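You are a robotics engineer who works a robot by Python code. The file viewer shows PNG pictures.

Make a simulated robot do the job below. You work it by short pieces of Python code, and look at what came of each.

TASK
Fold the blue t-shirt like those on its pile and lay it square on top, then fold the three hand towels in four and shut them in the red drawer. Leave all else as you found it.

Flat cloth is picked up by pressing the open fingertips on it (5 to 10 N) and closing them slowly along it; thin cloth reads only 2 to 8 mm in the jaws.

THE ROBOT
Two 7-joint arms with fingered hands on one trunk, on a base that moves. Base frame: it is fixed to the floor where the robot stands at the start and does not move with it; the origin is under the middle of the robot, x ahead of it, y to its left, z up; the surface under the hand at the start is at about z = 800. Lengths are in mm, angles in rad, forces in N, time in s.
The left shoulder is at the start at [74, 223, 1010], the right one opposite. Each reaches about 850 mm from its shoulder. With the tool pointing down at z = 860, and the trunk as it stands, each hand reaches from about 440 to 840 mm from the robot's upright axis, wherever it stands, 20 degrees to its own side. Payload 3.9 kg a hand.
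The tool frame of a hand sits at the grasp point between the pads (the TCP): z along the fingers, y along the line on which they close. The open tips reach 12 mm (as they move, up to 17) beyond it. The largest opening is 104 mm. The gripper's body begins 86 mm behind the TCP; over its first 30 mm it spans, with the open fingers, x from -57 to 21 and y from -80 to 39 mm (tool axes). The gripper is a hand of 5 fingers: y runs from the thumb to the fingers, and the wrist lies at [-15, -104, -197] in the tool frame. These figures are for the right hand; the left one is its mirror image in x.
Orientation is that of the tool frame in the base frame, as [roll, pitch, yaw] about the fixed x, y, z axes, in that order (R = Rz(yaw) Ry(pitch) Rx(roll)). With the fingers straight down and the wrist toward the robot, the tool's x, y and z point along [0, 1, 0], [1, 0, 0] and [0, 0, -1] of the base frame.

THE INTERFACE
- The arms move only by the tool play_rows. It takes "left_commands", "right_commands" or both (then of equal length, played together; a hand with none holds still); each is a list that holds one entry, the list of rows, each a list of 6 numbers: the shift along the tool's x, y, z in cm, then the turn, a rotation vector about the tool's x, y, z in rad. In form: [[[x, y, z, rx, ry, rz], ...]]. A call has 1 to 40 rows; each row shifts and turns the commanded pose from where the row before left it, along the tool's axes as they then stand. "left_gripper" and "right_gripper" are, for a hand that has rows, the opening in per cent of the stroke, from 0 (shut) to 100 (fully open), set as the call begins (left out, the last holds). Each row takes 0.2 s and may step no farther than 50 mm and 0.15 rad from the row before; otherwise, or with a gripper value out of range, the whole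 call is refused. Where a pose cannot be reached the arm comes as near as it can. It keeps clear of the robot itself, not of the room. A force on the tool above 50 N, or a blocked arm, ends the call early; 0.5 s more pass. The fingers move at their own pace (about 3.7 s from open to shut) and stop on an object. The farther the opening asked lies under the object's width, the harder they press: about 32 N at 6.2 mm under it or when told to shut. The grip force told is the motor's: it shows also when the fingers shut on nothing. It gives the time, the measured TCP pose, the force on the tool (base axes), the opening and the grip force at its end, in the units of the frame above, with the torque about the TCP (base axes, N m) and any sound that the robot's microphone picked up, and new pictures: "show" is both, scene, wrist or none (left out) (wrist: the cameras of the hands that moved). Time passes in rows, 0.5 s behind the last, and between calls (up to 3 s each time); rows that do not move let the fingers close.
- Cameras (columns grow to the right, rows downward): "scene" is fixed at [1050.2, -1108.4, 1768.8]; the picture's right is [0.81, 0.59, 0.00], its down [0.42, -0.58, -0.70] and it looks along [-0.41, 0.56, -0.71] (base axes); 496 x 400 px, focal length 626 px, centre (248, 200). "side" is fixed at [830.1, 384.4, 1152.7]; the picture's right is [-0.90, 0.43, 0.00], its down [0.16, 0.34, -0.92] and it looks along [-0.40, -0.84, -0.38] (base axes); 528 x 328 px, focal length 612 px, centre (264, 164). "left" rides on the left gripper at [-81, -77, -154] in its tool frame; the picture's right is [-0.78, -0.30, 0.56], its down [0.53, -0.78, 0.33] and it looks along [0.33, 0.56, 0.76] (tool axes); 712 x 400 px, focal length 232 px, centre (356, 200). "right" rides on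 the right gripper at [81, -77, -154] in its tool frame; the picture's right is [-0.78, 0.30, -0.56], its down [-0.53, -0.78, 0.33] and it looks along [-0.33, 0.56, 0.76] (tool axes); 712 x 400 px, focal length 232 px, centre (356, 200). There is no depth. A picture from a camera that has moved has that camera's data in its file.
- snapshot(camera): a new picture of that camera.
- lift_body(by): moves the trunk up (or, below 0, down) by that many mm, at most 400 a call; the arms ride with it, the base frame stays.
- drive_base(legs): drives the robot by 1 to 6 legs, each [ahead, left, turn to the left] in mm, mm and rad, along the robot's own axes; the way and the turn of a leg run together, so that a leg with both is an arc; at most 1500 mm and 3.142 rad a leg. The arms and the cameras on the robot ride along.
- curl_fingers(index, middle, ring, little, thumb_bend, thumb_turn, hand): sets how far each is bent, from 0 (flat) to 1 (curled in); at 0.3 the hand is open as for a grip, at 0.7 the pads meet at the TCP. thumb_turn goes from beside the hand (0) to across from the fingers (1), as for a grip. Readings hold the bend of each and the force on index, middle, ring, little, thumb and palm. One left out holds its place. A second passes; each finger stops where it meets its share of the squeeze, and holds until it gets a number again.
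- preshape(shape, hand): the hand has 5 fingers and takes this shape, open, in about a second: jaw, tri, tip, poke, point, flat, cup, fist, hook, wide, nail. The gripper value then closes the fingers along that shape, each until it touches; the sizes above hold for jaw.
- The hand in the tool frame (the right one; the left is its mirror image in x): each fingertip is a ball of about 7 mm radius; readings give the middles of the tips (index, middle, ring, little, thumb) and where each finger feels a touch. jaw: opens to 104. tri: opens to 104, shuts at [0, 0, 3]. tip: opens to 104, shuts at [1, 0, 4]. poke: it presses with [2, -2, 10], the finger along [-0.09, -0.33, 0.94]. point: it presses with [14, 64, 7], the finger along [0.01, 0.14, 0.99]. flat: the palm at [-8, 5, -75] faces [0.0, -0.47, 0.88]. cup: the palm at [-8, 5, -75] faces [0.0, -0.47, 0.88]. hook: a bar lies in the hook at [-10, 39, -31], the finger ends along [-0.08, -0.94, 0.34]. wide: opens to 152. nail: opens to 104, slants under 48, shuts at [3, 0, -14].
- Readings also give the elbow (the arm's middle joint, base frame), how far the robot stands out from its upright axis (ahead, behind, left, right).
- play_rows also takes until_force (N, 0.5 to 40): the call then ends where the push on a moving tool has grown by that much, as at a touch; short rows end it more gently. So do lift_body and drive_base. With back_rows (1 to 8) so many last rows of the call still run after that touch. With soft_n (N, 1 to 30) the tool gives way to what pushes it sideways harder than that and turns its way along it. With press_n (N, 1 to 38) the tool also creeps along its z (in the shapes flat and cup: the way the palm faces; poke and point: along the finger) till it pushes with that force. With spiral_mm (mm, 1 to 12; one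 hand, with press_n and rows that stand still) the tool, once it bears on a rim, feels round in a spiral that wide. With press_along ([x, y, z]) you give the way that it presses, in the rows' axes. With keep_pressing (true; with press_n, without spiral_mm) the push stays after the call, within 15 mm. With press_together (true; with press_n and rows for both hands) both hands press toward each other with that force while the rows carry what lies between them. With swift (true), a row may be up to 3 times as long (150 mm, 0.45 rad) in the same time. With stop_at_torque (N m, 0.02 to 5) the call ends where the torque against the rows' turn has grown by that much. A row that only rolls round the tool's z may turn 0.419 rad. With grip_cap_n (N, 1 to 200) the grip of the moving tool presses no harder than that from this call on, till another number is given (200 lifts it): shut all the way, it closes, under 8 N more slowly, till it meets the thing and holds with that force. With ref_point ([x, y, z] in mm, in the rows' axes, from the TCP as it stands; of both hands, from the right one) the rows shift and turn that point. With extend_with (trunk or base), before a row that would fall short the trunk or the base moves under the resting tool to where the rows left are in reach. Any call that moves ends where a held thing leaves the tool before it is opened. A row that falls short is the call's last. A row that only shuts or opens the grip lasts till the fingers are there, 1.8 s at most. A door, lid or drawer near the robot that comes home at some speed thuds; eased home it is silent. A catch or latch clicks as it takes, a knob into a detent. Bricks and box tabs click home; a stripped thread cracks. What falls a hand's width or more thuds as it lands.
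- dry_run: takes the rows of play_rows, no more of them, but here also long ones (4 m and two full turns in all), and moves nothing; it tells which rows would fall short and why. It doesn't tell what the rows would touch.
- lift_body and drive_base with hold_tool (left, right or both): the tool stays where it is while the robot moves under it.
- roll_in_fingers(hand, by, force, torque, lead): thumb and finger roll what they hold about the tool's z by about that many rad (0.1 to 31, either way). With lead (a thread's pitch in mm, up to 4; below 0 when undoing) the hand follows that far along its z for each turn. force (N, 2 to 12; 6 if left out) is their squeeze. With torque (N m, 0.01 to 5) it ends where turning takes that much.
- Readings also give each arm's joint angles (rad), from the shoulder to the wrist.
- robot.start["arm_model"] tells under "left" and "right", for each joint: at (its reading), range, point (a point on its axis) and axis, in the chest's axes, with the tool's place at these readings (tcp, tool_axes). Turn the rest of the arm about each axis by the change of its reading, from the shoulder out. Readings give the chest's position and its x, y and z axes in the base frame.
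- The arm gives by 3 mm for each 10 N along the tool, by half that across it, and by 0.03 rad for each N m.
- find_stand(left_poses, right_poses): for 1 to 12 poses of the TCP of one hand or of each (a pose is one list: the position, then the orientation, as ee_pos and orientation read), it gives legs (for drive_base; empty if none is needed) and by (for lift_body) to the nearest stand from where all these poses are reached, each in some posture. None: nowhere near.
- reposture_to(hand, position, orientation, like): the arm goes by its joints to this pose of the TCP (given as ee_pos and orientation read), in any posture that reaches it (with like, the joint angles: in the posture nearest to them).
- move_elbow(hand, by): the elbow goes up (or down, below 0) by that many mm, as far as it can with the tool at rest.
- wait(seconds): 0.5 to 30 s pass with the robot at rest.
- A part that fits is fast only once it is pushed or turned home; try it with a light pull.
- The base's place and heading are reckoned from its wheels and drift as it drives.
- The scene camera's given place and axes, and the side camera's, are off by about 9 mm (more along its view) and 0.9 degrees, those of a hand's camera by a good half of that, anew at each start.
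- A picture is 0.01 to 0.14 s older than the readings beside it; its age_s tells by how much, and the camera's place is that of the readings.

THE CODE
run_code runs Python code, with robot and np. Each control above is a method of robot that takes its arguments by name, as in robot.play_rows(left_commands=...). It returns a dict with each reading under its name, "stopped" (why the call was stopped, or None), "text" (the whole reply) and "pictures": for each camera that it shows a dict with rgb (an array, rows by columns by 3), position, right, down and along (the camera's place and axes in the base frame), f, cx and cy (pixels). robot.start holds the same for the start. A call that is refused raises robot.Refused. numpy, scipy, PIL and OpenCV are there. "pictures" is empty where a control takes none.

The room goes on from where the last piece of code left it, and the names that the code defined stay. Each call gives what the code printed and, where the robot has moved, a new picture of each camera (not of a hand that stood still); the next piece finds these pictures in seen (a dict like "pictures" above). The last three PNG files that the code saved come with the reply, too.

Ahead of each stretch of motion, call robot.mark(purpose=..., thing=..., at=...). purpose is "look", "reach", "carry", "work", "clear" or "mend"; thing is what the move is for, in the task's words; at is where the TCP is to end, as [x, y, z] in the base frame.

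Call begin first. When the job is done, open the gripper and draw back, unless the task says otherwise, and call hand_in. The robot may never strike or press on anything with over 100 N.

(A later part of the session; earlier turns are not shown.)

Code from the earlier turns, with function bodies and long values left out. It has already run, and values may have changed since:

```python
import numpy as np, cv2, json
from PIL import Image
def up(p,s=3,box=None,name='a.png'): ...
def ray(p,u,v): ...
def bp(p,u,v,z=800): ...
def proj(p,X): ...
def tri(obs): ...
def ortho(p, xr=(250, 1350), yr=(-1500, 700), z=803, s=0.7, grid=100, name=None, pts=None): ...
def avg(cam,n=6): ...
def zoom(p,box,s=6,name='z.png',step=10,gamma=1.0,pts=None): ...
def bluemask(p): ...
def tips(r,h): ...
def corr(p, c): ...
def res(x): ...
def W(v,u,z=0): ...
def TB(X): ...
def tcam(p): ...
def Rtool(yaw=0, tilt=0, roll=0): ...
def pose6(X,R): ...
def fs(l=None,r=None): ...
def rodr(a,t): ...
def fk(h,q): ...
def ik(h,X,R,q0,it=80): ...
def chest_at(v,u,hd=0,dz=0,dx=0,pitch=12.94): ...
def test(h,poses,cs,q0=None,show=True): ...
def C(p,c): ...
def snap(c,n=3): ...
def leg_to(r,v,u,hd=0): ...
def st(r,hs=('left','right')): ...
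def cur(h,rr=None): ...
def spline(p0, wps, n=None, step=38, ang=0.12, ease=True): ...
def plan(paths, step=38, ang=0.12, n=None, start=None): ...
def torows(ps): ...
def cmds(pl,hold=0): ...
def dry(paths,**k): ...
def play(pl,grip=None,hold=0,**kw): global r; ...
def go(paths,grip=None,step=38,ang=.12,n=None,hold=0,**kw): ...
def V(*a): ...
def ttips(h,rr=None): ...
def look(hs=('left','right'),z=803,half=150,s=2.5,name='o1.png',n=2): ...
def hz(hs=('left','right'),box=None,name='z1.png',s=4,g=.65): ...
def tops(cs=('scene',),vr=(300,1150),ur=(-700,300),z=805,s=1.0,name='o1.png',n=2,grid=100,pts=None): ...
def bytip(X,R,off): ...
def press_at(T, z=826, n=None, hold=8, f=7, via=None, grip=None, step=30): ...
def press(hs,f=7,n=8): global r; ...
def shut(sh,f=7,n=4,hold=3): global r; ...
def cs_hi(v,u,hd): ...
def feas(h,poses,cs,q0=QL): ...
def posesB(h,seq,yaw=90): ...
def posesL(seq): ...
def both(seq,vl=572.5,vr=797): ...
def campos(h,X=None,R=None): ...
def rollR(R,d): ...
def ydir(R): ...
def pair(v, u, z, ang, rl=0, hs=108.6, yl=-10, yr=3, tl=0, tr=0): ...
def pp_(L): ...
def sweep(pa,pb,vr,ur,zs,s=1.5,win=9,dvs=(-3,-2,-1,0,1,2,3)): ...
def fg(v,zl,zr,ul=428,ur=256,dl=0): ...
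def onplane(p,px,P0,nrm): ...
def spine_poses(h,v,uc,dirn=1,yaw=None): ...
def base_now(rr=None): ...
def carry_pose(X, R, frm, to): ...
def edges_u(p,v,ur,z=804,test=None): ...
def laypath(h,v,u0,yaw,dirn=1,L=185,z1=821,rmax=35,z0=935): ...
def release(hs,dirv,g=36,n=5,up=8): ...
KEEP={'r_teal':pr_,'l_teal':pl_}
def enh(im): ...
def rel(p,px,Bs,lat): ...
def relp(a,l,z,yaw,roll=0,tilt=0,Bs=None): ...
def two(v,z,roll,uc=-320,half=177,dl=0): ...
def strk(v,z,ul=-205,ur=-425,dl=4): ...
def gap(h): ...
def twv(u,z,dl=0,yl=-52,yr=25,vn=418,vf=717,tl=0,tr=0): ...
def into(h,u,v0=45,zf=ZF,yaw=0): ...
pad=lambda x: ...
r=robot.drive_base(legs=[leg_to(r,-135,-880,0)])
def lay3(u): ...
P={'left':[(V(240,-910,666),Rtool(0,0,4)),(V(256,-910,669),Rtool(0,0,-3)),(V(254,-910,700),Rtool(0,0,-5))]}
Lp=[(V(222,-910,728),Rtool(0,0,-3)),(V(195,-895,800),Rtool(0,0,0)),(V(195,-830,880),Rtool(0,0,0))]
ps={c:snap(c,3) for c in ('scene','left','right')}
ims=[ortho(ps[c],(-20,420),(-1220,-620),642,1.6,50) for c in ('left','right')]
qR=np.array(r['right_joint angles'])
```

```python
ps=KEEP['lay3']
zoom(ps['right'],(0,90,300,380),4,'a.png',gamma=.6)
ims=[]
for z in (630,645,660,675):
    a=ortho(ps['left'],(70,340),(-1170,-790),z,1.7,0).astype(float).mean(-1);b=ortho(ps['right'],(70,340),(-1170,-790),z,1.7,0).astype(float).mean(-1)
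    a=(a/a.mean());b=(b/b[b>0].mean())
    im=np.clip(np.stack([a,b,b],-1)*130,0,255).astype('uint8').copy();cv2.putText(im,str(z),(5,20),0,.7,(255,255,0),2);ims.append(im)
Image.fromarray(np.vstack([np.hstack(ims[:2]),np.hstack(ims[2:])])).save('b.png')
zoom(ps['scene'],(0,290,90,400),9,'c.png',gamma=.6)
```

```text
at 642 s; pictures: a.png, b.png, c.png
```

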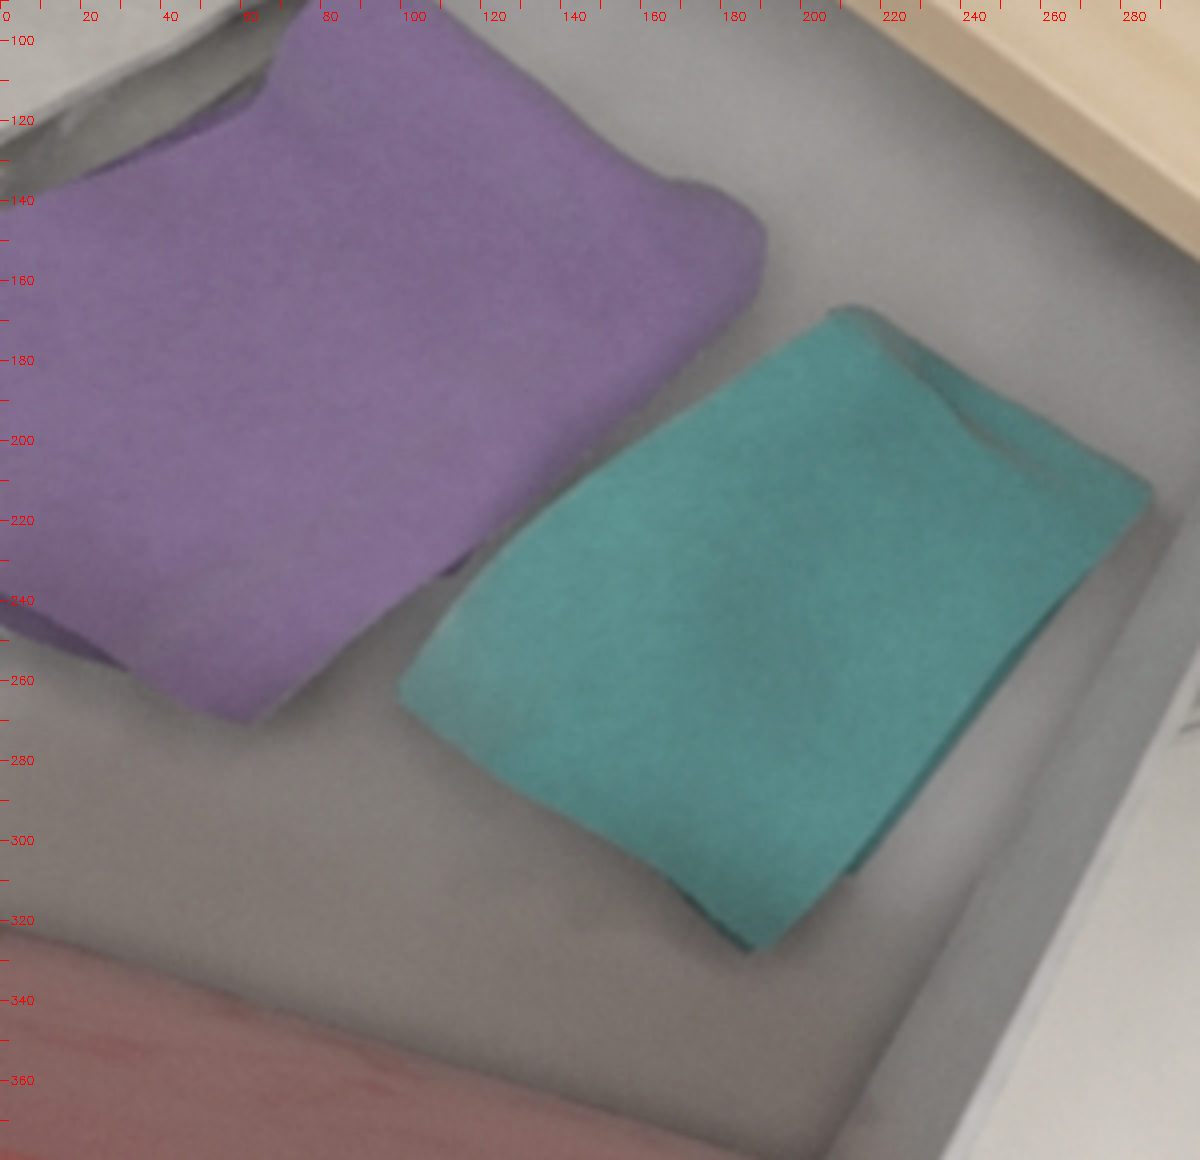

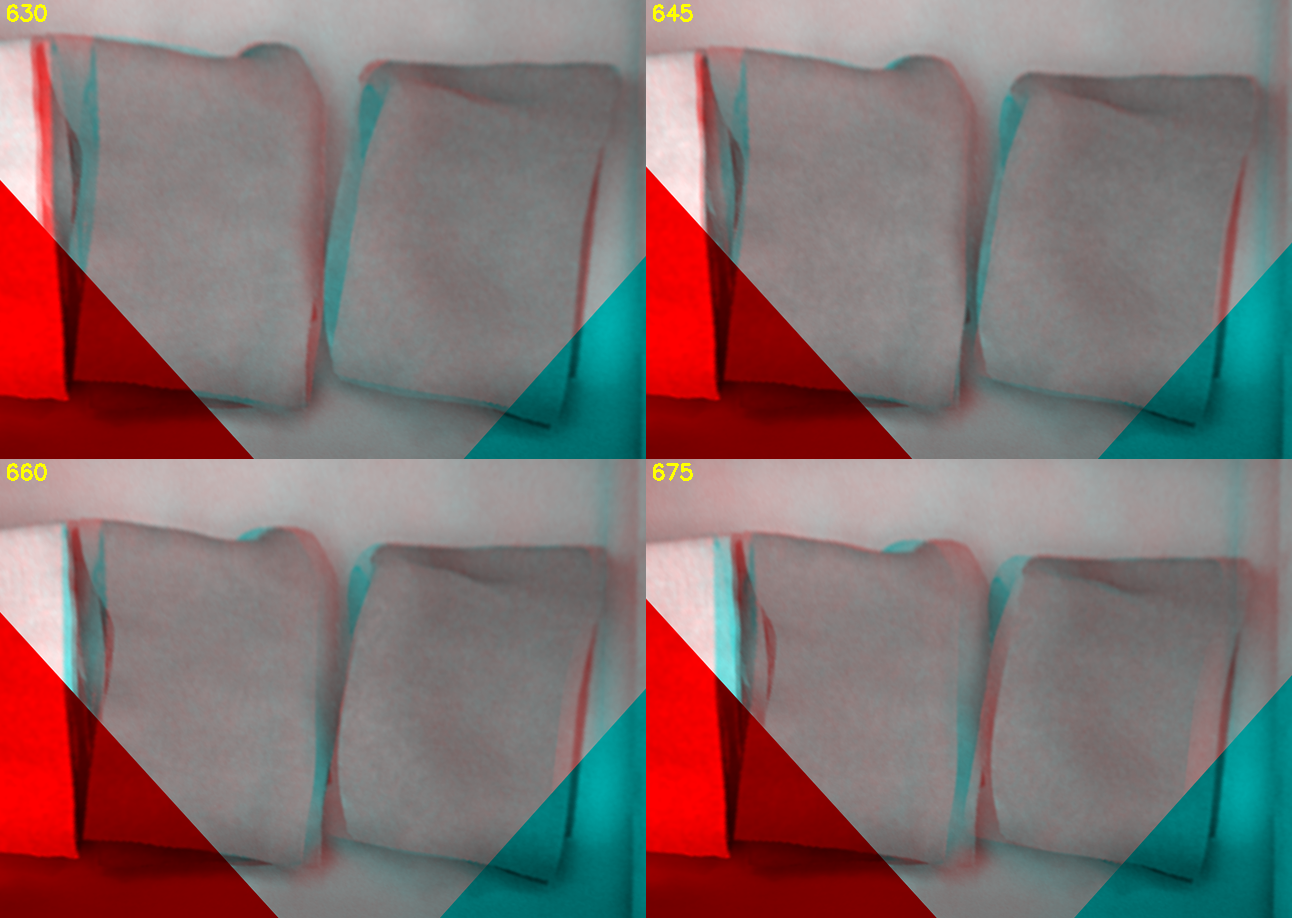

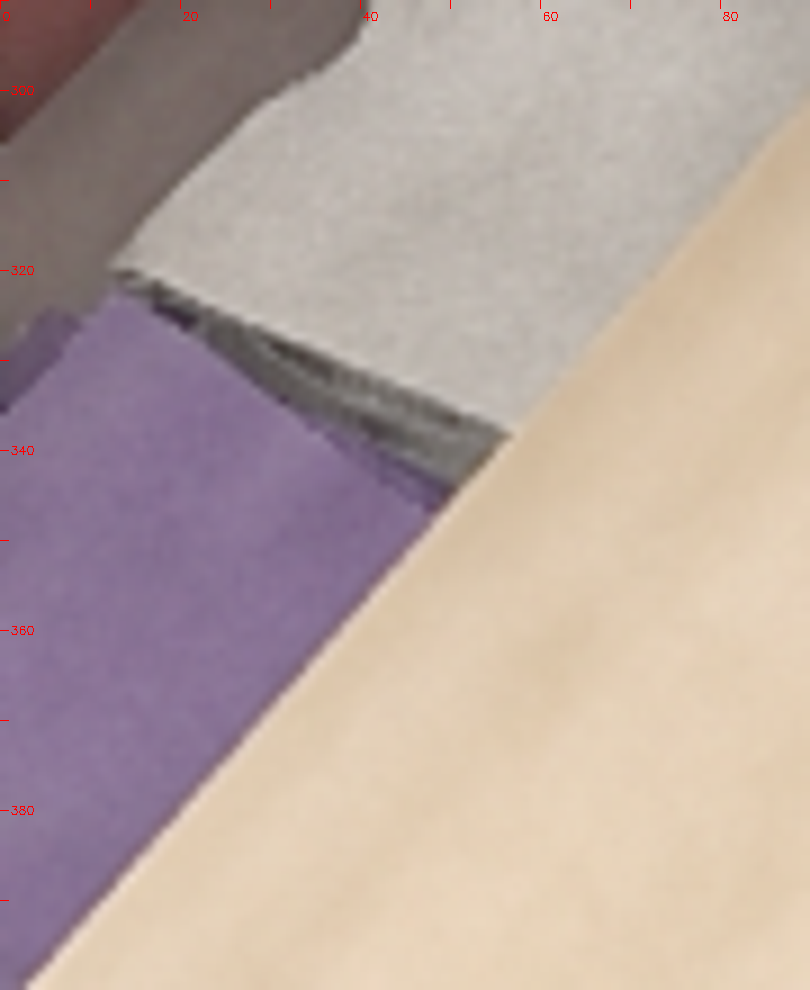

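```python
pa=snap('left',10);pb=snap('right',10);pc=snap('scene',8)
KEEP['lay4']={'left':pa,'right':pb,'scene':pc}
def st_(im,lo=2,hi=90):
    g=im.astype(float);a,b=np.percentile(g,lo),np.percentile(g,hi);return np.clip((g-a)/(b-a)*255,0,255).astype('uint8')
Image.fromarray(st_(zoom(pb,(20,170,170,300),8,None),0.5,97)).save('a.png')
Image.fromarray(st_(zoom(pa,(395,165,600,345),6.5,None),0.5,85)).save('b.png')
Image.fromarray(st_(zoom(pb,(0,60,130,170),9,None),0.5,85)).save('c.png')
for px in [(112,233),(116,228),(60,270),(30,257),(212,308),(188,328)]: print(px,bp(pb,*px,628).round(),bp(pb,*px,645).round())
```

```text
(112, 233) [ 153. -974.  628.] [ 151. -979.  645.]
(116, 228) [ 160. -973.  628.] [ 158. -978.  645.]
(60, 270) [  99. -965.  628.] [ 100. -970.  645.]
(30, 257) [ 101. -936.  628.] [ 101. -943.  645.]
(212, 308) [  118. -1126.   628.] [  118. -1125.   645.]
(188, 328) [   89. -1114.   628.] [   90. -1113.   645.]
at 662 s; pictures: a.png, b.png, c.png
```

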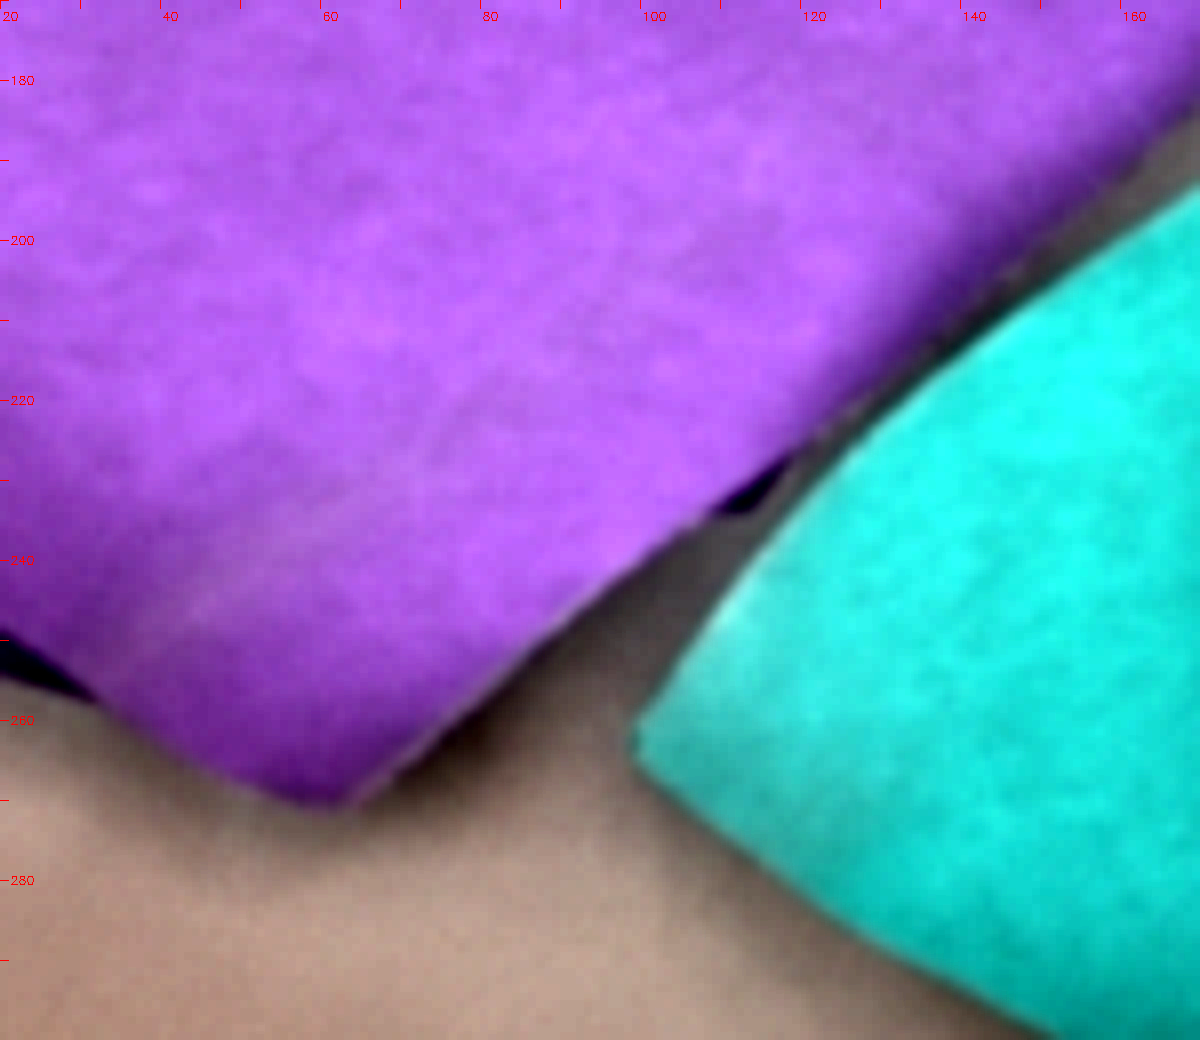

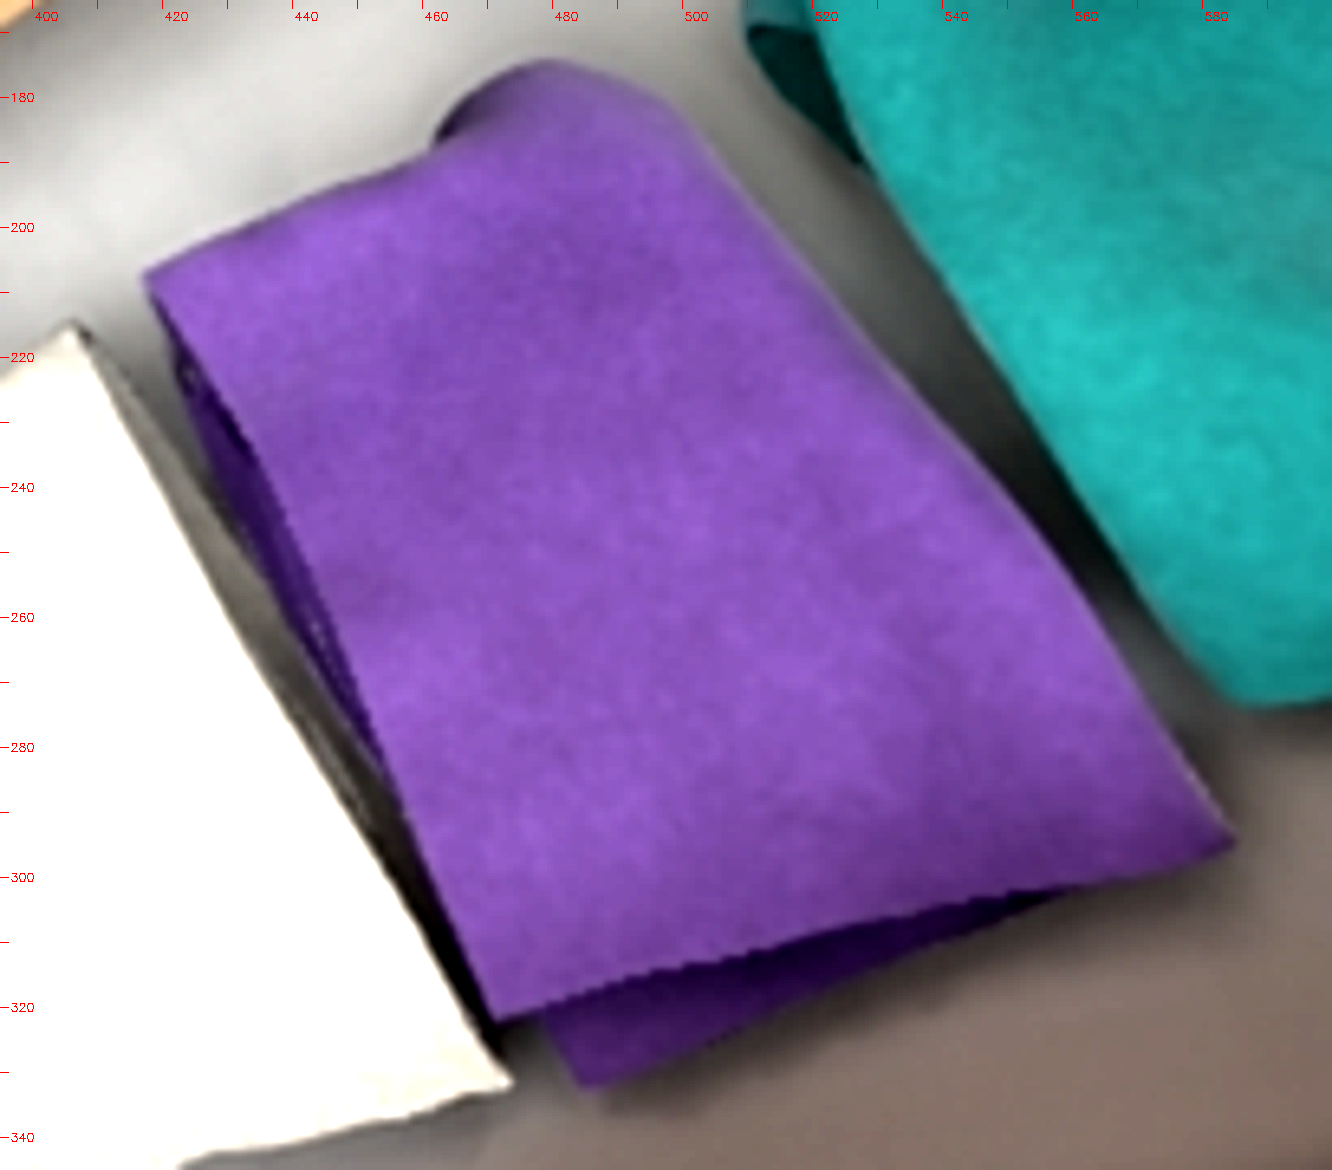

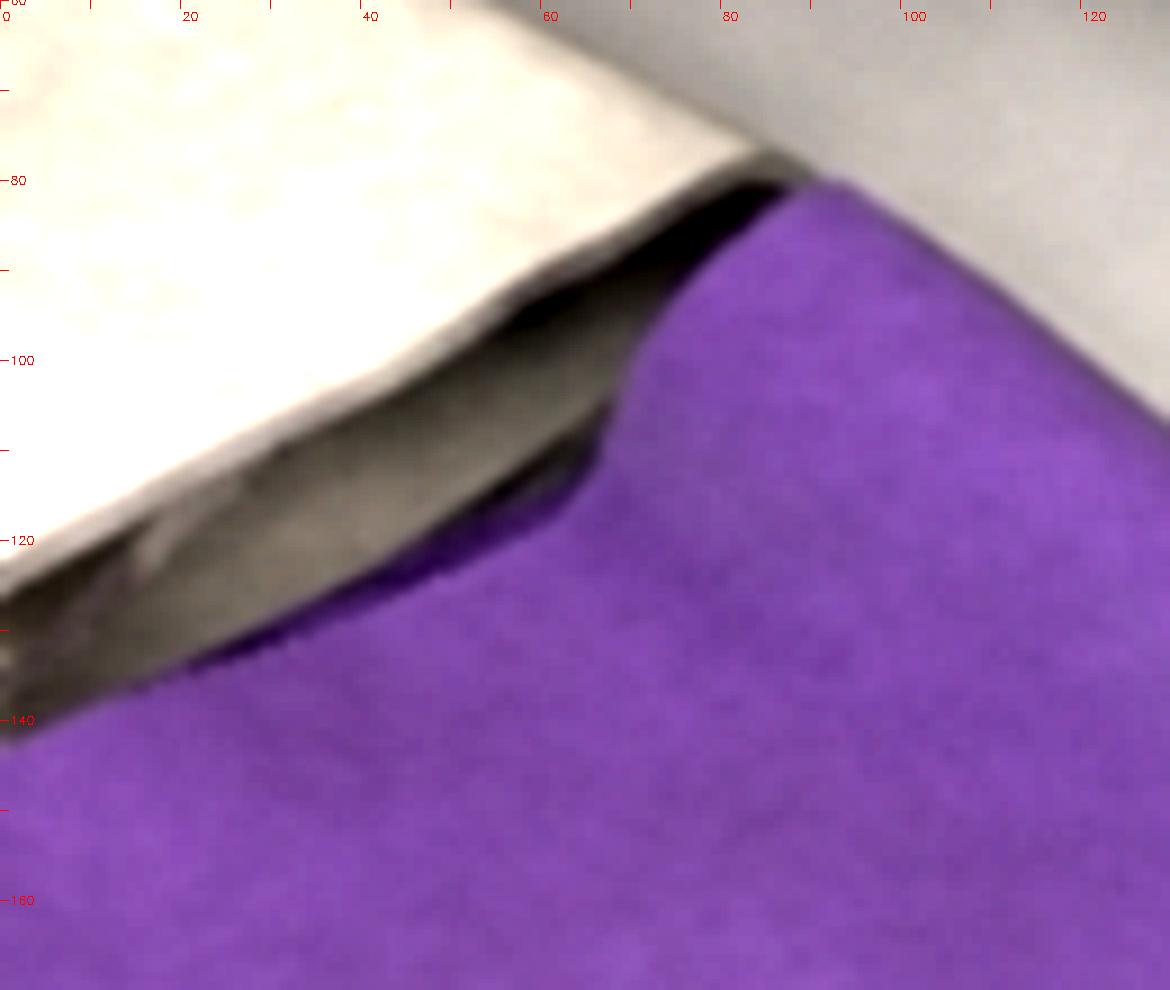

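```python
for tl in (-5,5):
    R_=Rtool(-90,tl,0);print(tl,[TB(R_[:,i]).round(2) for i in range(3)])
for yaw in (-90,-80):
    Rx=Rtool(yaw,0,0)
    dry({'left':[(V(150,-880,800),Rtool(yaw*.8,0,0)),(V(126,-905,700),Rx),(V(126,-905,637),Rx),(V(195,-905,740),Rx),(V(230,-905,740),Rx),(V(172,-905,655),Rx)]})
qL=np.array(r['left_joint angles'])
print([ (j['range']) for j in robot.start['arm_model']['left']['joints']] if 'joints' in robot.start['arm_model']['left'] else robot.start['arm_model']['left'])
Rx=Rtool(-90,0,0)
w,qs,el=feas('left',[(V(150,-880,800),Rtool(-60,0,0)),(V(126,-905,700),Rx),(V(126,-905,637),Rx),(V(230,-905,740),Rx)],cs_hi(-128,-881,0),qL);print(w,qs.round(2),el.round())
```

```text
-5 [array([ 1.  ,  0.  , -0.09]), array([ 0., -1.,  0.]), array([-0.09, -0.  , -1.  ])]
5 [array([1.  , 0.  , 0.09]), array([ 0., -1.,  0.]), array([ 0.09,  0.  , -1.  ])]
25 rows: every row is in reach
left fingertips at the last pose, as now bent (base frame): [[284.0, -936.0, 653.0], [301.0, -934.0, 652.0], [317.0, -933.0, 656.0], [333.0, -928.0, 675.0], [275.0, -818.0, 655.0]]
24 rows: every row is in reach
left fingertips at the last pose, as now bent (base frame): [[295.0, -935.0, 653.0], [311.0, -930.0, 652.0], [327.0, -927.0, 656.0], [341.0, -919.0, 675.0], [265.0, -820.0, 655.0]]
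{'at': [2.20889, 0.32323, -1.40202, 1.75091, 1.36869, -1.69855, 1.39557], 'range': [[-1.15192, 2.96706], [-0.40143, 2.56563], [-2.56563, 2.56563], [0.03491, 2.51327], [-2.86234, 2.86234], [-2.00713, 2.00713], [-3.00197, 3.00197]], 'point': [[39.1, 155.0, 0.3], [39.1, 224.5, 0.2], [114.0, 255.8, 55.7], [291.6, 310.0, 191.7], [308.3, 218.5, 224.9], [310.7, 17.7, 269.5], [352.9, 17.6, 234.1]], 'axis': [[-0.0003, -1.0, 0.0014], [-0.5963, 0.0013, 0.8028], [-0.7613, -0.3182, -0.565], [0.6306, -0.1606, -0.7593], [-0.0121, 0.9762, -0.2165], [-0.6336, -0.175, -0.7536], [-0.7657, 0.0027, 0.6431]], 'slides': [False, False, False, False, False, False, False], 'tcp': [456.8, 2.1, 100.7], 'tool_axes': [[0.0017, 1.0, -0.0023], [0.9745, -0.0011, 0.2245], [0.2245, -0.0026, -0.9745]]}
0.13857579192171662 [[ 1.33  0.47 -2.18  2.12  0.26 -0.77  1.23]
 [ 1.27  0.24 -2.39  1.73  0.22 -0.26  0.98]
 [ 1.1   0.21 -2.36  1.5   0.15 -0.17  0.95]
 [ 1.51  0.12 -2.51  1.53  0.37  0.06  1.06]] [[ 172. -522. 1140.]
 [ 187. -592. 1113.]
 [ 166. -602. 1062.]
 [ 210. -628. 1184.]]
at 665 s; pictures: scene, side
```

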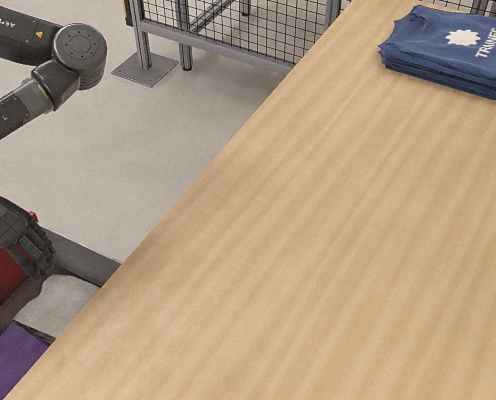

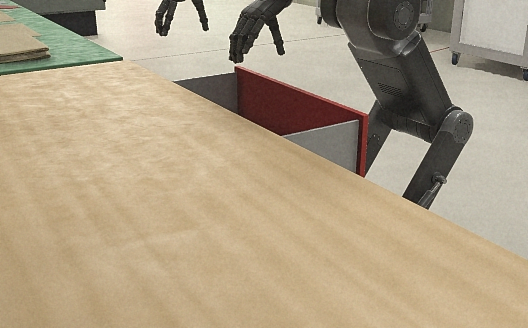

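```python
Rx=Rtool(-90,-3,0)
robot.mark(purpose='mend',thing='purple hand towel',at=W(126,-908,640).round().tolist())
P={'left':[(V(165,-880,820),Rtool(-60,-1,0)),(V(130,-908,720),Rx)]}
q=dry(P)
go(P,step=30)
r=robot.preshape(shape='tri',hand='left');st(r,['left'])
print(ttips('left').round(),r['left_finger bends'] if 'left_finger bends' in r else [k for k in r if k.startswith('left')])
ps={c:snap(c,2) for c in ('left','right')}
ims=[ortho(ps[c],(30,360),(-1050,-750),640,2.4,50,pts=list(ttips('left'))) for c in ('left','right')]
Image.fromarray((255*(np.hstack(ims)/255.)**.6).astype('uint8')).save('a.png')
```

```text
15 rows: every row is in reach
left fingertips at the last pose, as now bent (base frame): [[243.0, -945.0, 718.0], [260.0, -943.0, 716.0], [276.0, -942.0, 720.0], [293.0, -936.0, 738.0], [235.0, -826.0, 720.0]]
t 669.8 stopped None base [-128. -881.] -0.1 chest [-158. -885. 1227.]
  left tcp [ 129.6 -909.   720.6] F [-0.1  0.3  0.3] w 95.9 g 0.1 ff [0.0, 0.0, 0.0, 0.0, 0.0, 0.0] q [1.34, 0.23, -2.4, 1.74, 0.44, -0.18, 0.84] elb [ 191. -597. 1136.]
  > left joints allow a turn about the tool's z of: [0.175, -2.443]
t 671.1 stopped None base [-128. -881.] -0.1 chest [-158. -884. 1227.]
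  left tcp [ 129.6 -908.7  720.9] F [-0.4  0.3  0.3] w 95.9 g 0.0 ff [0.0, 0.1, 0.1, 0.0, 0.0, 0.1] q [1.34, 0.24, -2.39, 1.74, 0.44, -0.19, 0.84] elb [ 191. -597. 1136.]
[[ 121. -968.  718.]
 [ 138. -967.  717.]
 [ 158. -901.  770.]
 [ 170. -899.  773.]
 [ 130. -849.  719.]] ['left_ee_pos', 'left_orientation', 'left_force', 'left_moment', 'left_gripper_width', 'left_finger_force', 'left_shape', 'left_bend', 'left_finger forces', 'left_fingertips', 'left_joint angles', 'left_elbow']
at 674 s; pictures: scene, left, side, a.png
```

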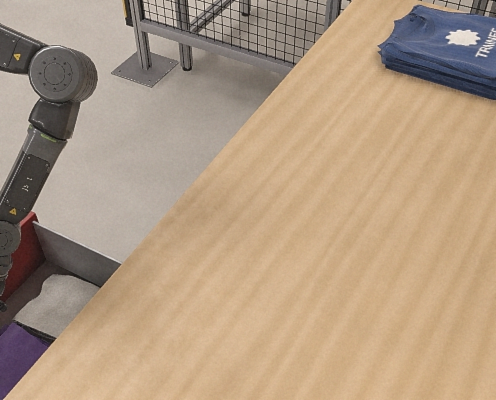

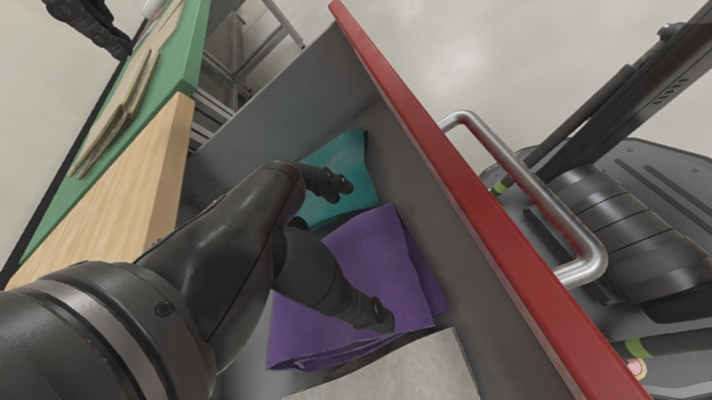

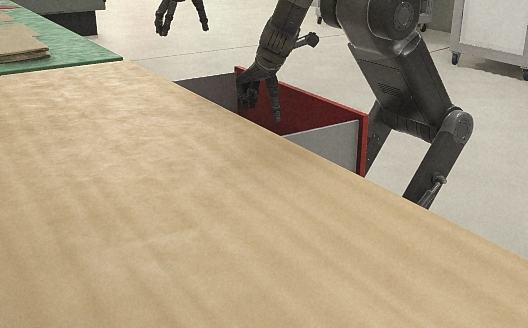

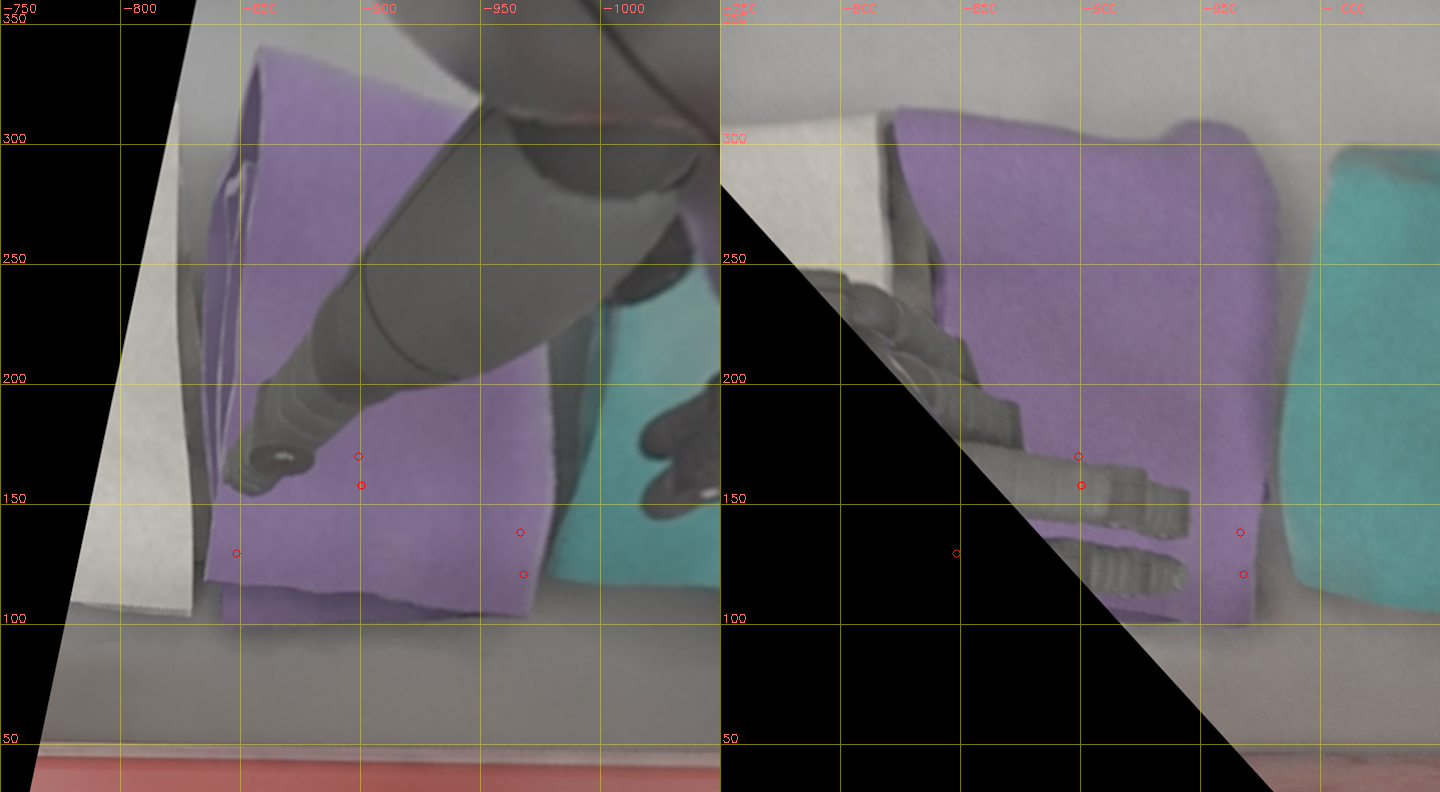

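```python
pa=snap('left',8)
Image.fromarray(st_(zoom(pa,(255,290,465,390),7,None),0.5,80)).save('a.png')
Image.fromarray(st_(zoom(pa,(300,180,470,345),6,None),0.5,92)).save('b.png')
```

```text
at 681 s; pictures: a.png, b.png
```

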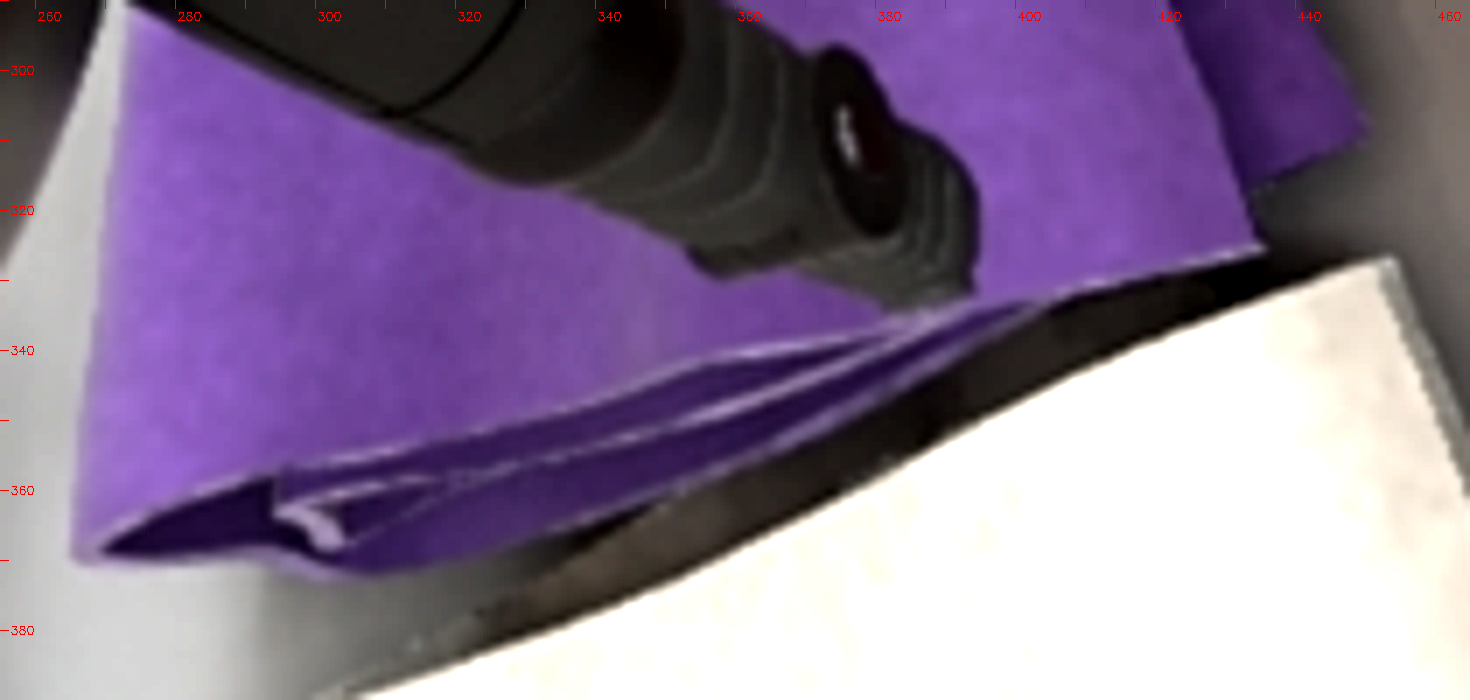

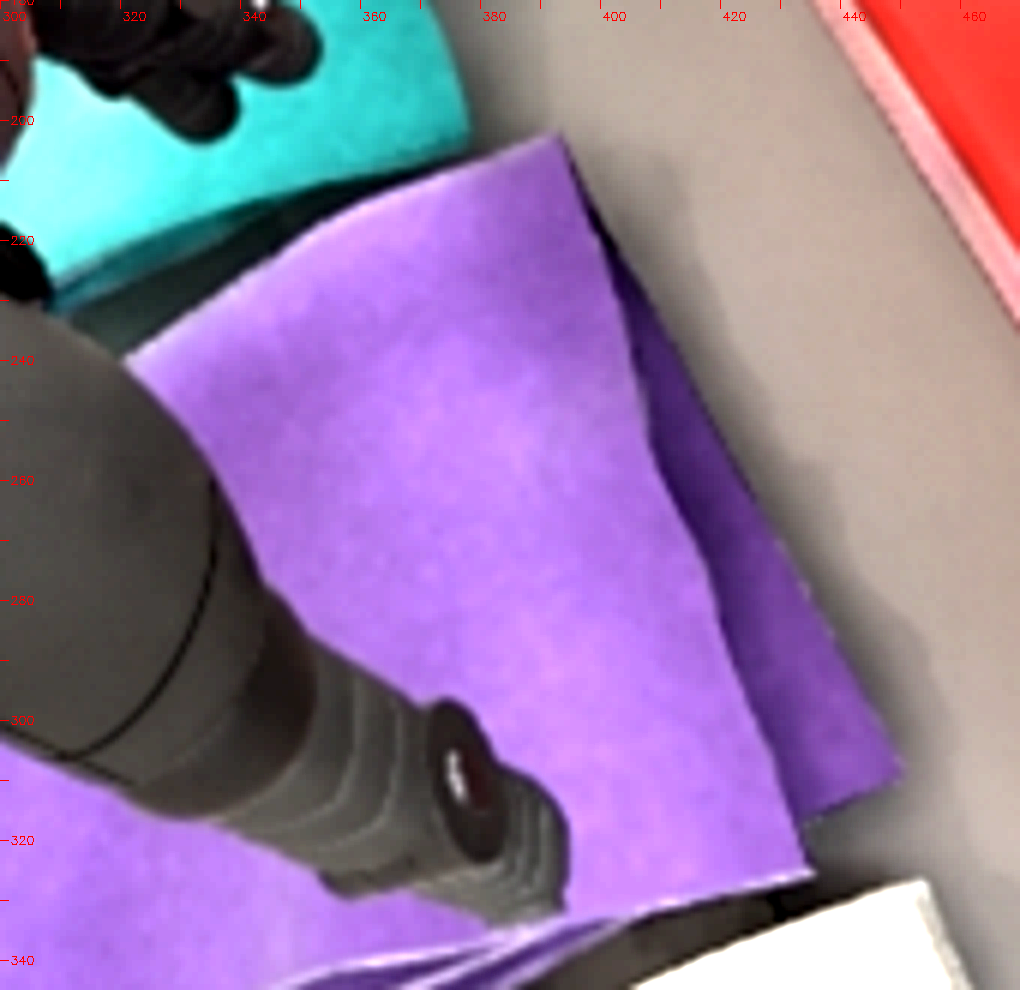

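```python
L0=KEEP['lay4']['left'];R0=KEEP['lay4']['right'];KEEP['lay5']=pa
def T(n,*o):
    X,e=tri(list(o));print(n,X.round(),e)
T('outer tip',(pa,265.5,369.5),(L0,417,207.5),(R0,92,80))
T('top corner',(pa,435.5,325.5),(L0,471.5,322.5))
T('second corner',(pa,450.5,309),(L0,485,332.5))
T('right near corner',(pa,393,202),(L0,585,294),(R0,62,271))
T('inner fold',(pa,300,365),(L0,424,222))
T('white corner',(pa,454,327),(L0,473.5,331.5))
for n,px in [('inner fold top',(294,362)),('inner fold bot',(303,368)),('bottom touch',(305,372)),('bottom vanish',(404,333)),('bot mid',(350,362))]:
    print(n,[bp(pa,*px,z).round() for z in (626,640,655)])
zoom(L0,(405,195,480,330),9,'a.png',gamma=.5)
```

```text
outer tip [ 292. -853.  682.] [array([-0.7,  0.1]), array([-0.3,  0.3]), array([0.4, 0.8])]
top corner [ 116. -836.  644.] [array([ 0.2, -0.8]), array([-0.5, -0.2])]
second corner [ 100. -844.  632.] [array([ 0.1, -0.3]), array([-0.2, -0.2])]
right near corner [ 101. -970.  640.] [array([ 0.9, -0.6]), array([0.9, 0.6]), array([ 1.4, -2. ])]
inner fold [ 279. -847.  646.] [array([-0.2,  0.8]), array([ 0.5, -0. ])]
white corner [ 105. -829.  628.] [array([ 0.1, -0.2]), array([-0.1, -0.1])]
inner fold top [array([ 306., -855.,  626.]), array([ 292., -853.,  640.]), array([ 278., -852.,  655.])]
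inner fold bot [array([ 293., -845.,  626.]), array([ 280., -844.,  640.]), array([ 266., -843.,  655.])]
bottom touch [array([ 291., -841.,  626.]), array([ 278., -840.,  640.]), array([ 264., -839.,  655.])]
bottom vanish [array([ 155., -840.,  626.]), array([ 149., -839.,  640.]), array([ 144., -838.,  655.])]
bot mid [array([ 226., -833.,  626.]), array([ 217., -833.,  640.]), array([ 207., -833.,  655.])]
at 681 s; pictures: a.png
```

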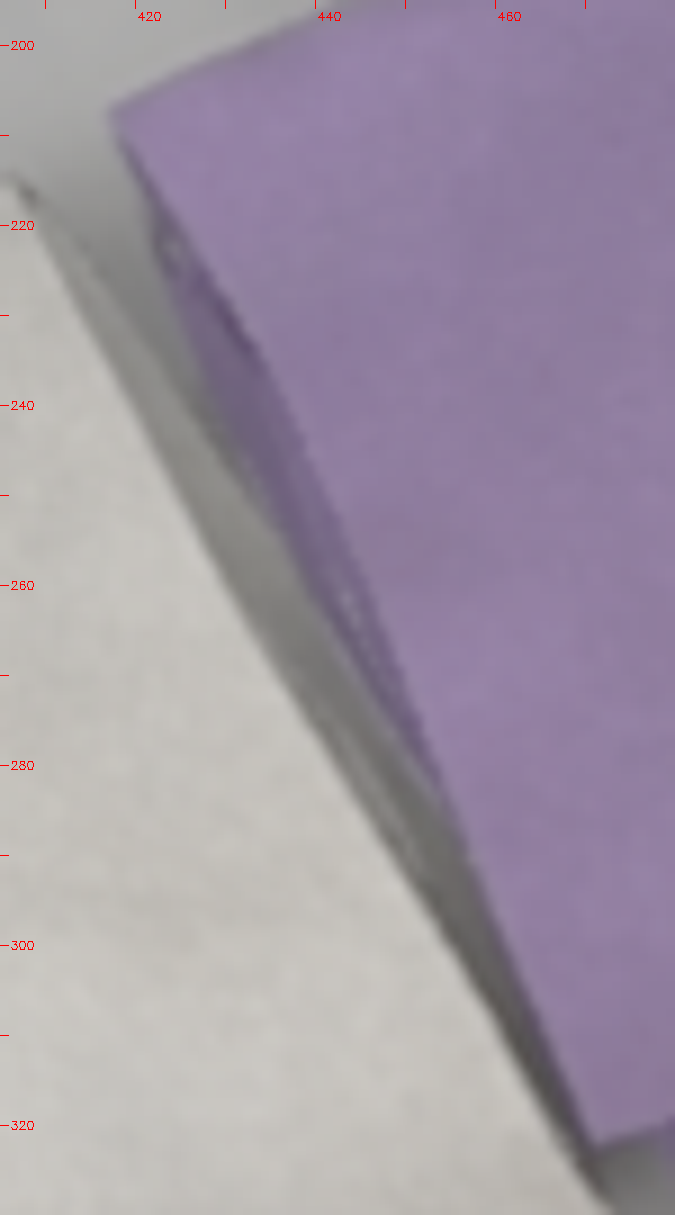

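```python
robot.mark(purpose='mend',thing='purple hand towel',at=W(124,-911,640).round().tolist())
go({'left':[(V(124,-930,675),Rx),(V(124,-930,650),Rx)]},grip=43,n=11)
print(ttips('left').round())
press(['left'],7,7)
print(ttips('left').round())
ps={c:snap(c,1) for c in ('left','right')}
ims=[ortho(ps[c],(30,360),(-1050,-750),638,2.4,50,pts=list(ttips('left'))) for c in ('left','right')]
Image.fromarray((255*(np.hstack(ims)/255.)**.6).astype('uint8')).save('a.png')
```

```text
t 683.8 stopped None base [-128. -881.] -0.1 chest [-158. -885. 1227.]
  left tcp [ 123.8 -929.8  649.9] F [-0.4  0.2  0.6] w 45.1 g 0.2 ff [0.1, 0.0, 0.0, 0.0, 0.0, 0.1] q [1.13, 0.15, -2.37, 1.48, 0.4, -0.13, 0.8] elb [ 169. -624. 1074.]
  > left joints allow a turn about the tool's z of: [0.175, -2.443]
[[ 114. -959.  647.]
 [ 133. -960.  646.]
 [ 151. -922.  704.]
 [ 163. -922.  709.]
 [ 124. -900.  647.]]
t 685.7 stopped None base [-128. -881.] -0.1 chest [-158. -885. 1227.]
  left tcp [ 123.8 -930.2  644.5] F [ 0.2 -0.7  5.6] w 43.9 g 0.1 ff [0.0, 0.1, 0.1, 0.0, 0.0, 0.0] q [1.12, 0.14, -2.37, 1.46, 0.39, -0.13, 0.79] elb [ 168. -626. 1070.]
  > left joints allow a turn about the tool's z of: [0.175, -2.443]
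[[ 114. -959.  641.]
 [ 133. -959.  641.]
 [ 151. -923.  698.]
 [ 163. -922.  704.]
 [ 124. -900.  641.]]
at 688 s; pictures: scene, left, side, a.png
```

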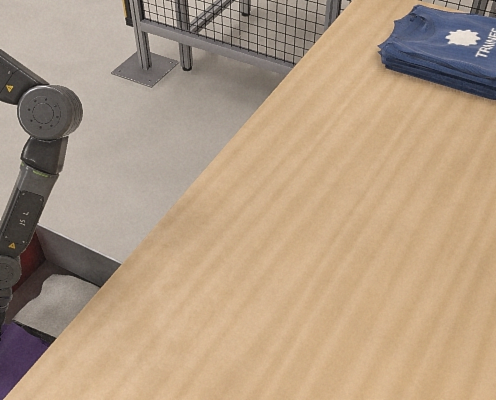

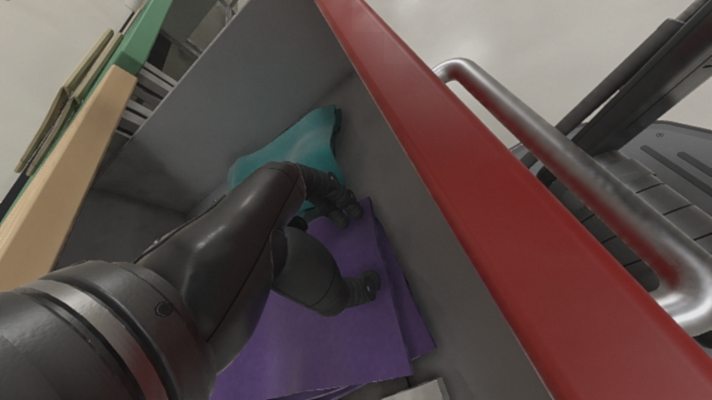

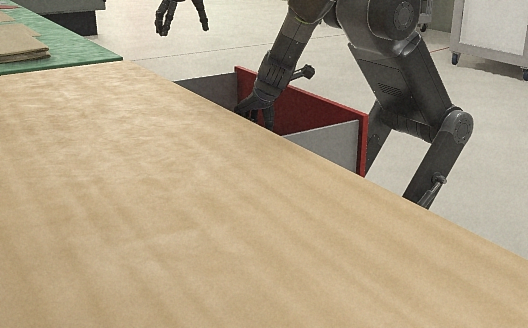

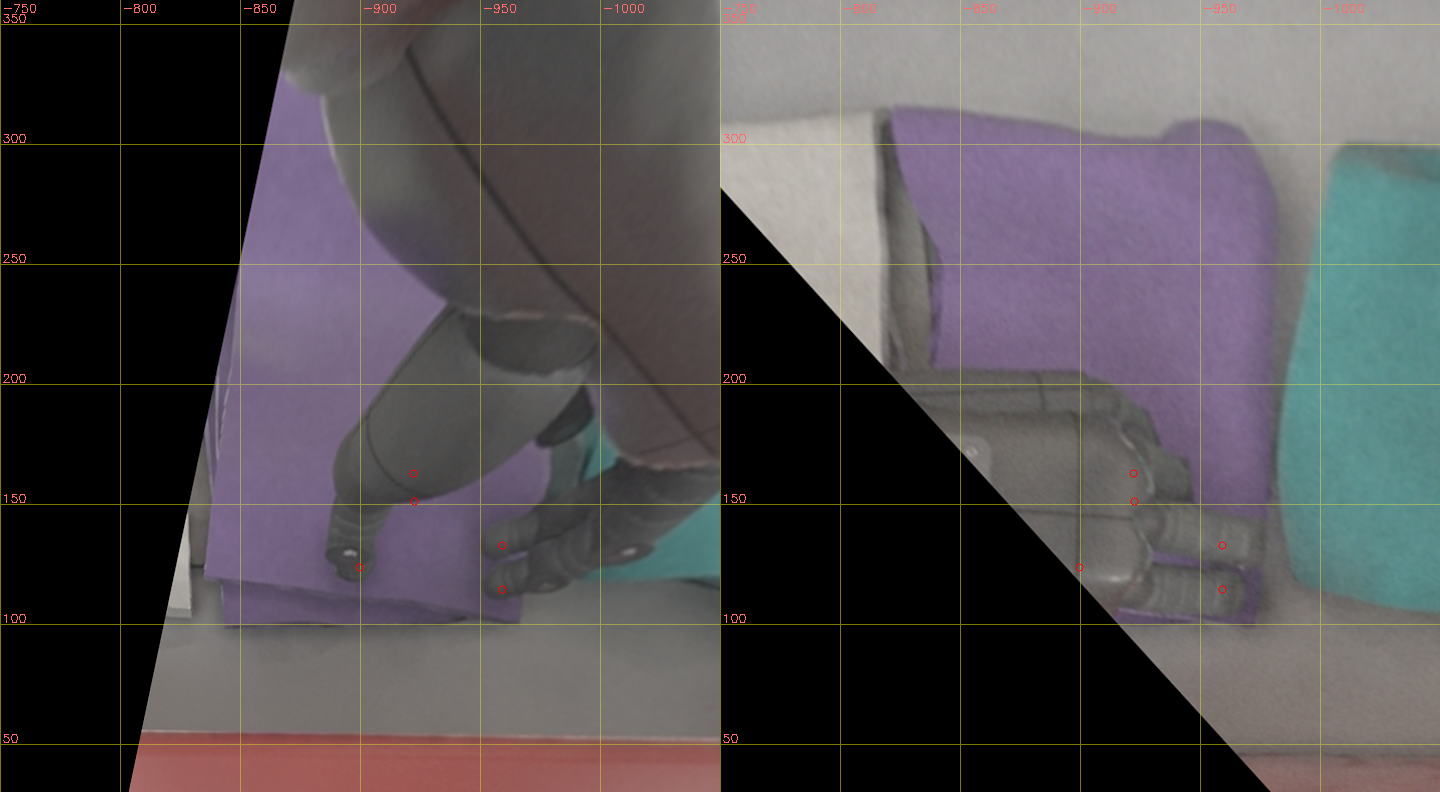

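```python
shut({'left':-18},8,n=6,hold=3)
print(gap('left'),ttips('left').round())
X,R=cur('left')
robot.mark(purpose='mend',thing='purple hand towel',at=W(138,-913,695).round().tolist())
go({'left':[(V(X[0]+2,X[1],665),Rx),(V(138,-913,695),Rx)]},step=12)
print(gap('left'))
ps={c:snap(c,2) for c in ('left','right')}
ims=[ortho(ps[c],(30,360),(-1050,-750),630,2.4,50) for c in ('left','right')]
Image.fromarray((255*(np.hstack(ims)/255.)**.6).astype('uint8')).save('a.png')
zoom(ps['left'],(230,170,470,400),4.5,'b.png',gamma=.5)
```

```text
t 691.8 stopped None base [-128. -881.] -0.1 chest [-158. -884. 1227.]
  left tcp [ 124.8 -913.4  642. ] F [ 1.5  0.3 10.6] w 7.1 g 32.0 ff [0.0, 0.0, 0.0, 0.0, 0.1, 0.0] q [1.11, 0.19, -2.36, 1.47, 0.37, -0.11, 0.78] elb [ 164. -609. 1068.]
  > left joints allow a turn about the tool's z of: [0.175, -2.443]
(np.float64(15.1), np.float64(15.8)) [[ 110. -923.  640.]
 [ 134. -923.  638.]
 [ 153. -909.  705.]
 [ 165. -908.  710.]
 [ 121. -908.  642.]]
t 694.0 stopped None base [-128. -881.] -0.1 chest [-158. -884. 1227.]
  left tcp [ 136.9 -911.6  690.5] F [-0.5  0.2  0. ] w 6.2 g 32.5 ff [0.0, 0.0, 0.0, 0.0, 0.1, 0.1] q [1.27, 0.2, -2.4, 1.62, 0.45, -0.14, 0.81] elb [ 185. -607. 1115.]
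  > left joints allow a turn about the tool's z of: [0.175, -2.618]
(np.float64(16.5), np.float64(14.1))
at 697 s; pictures: scene, left, side, a.png, b.png
```

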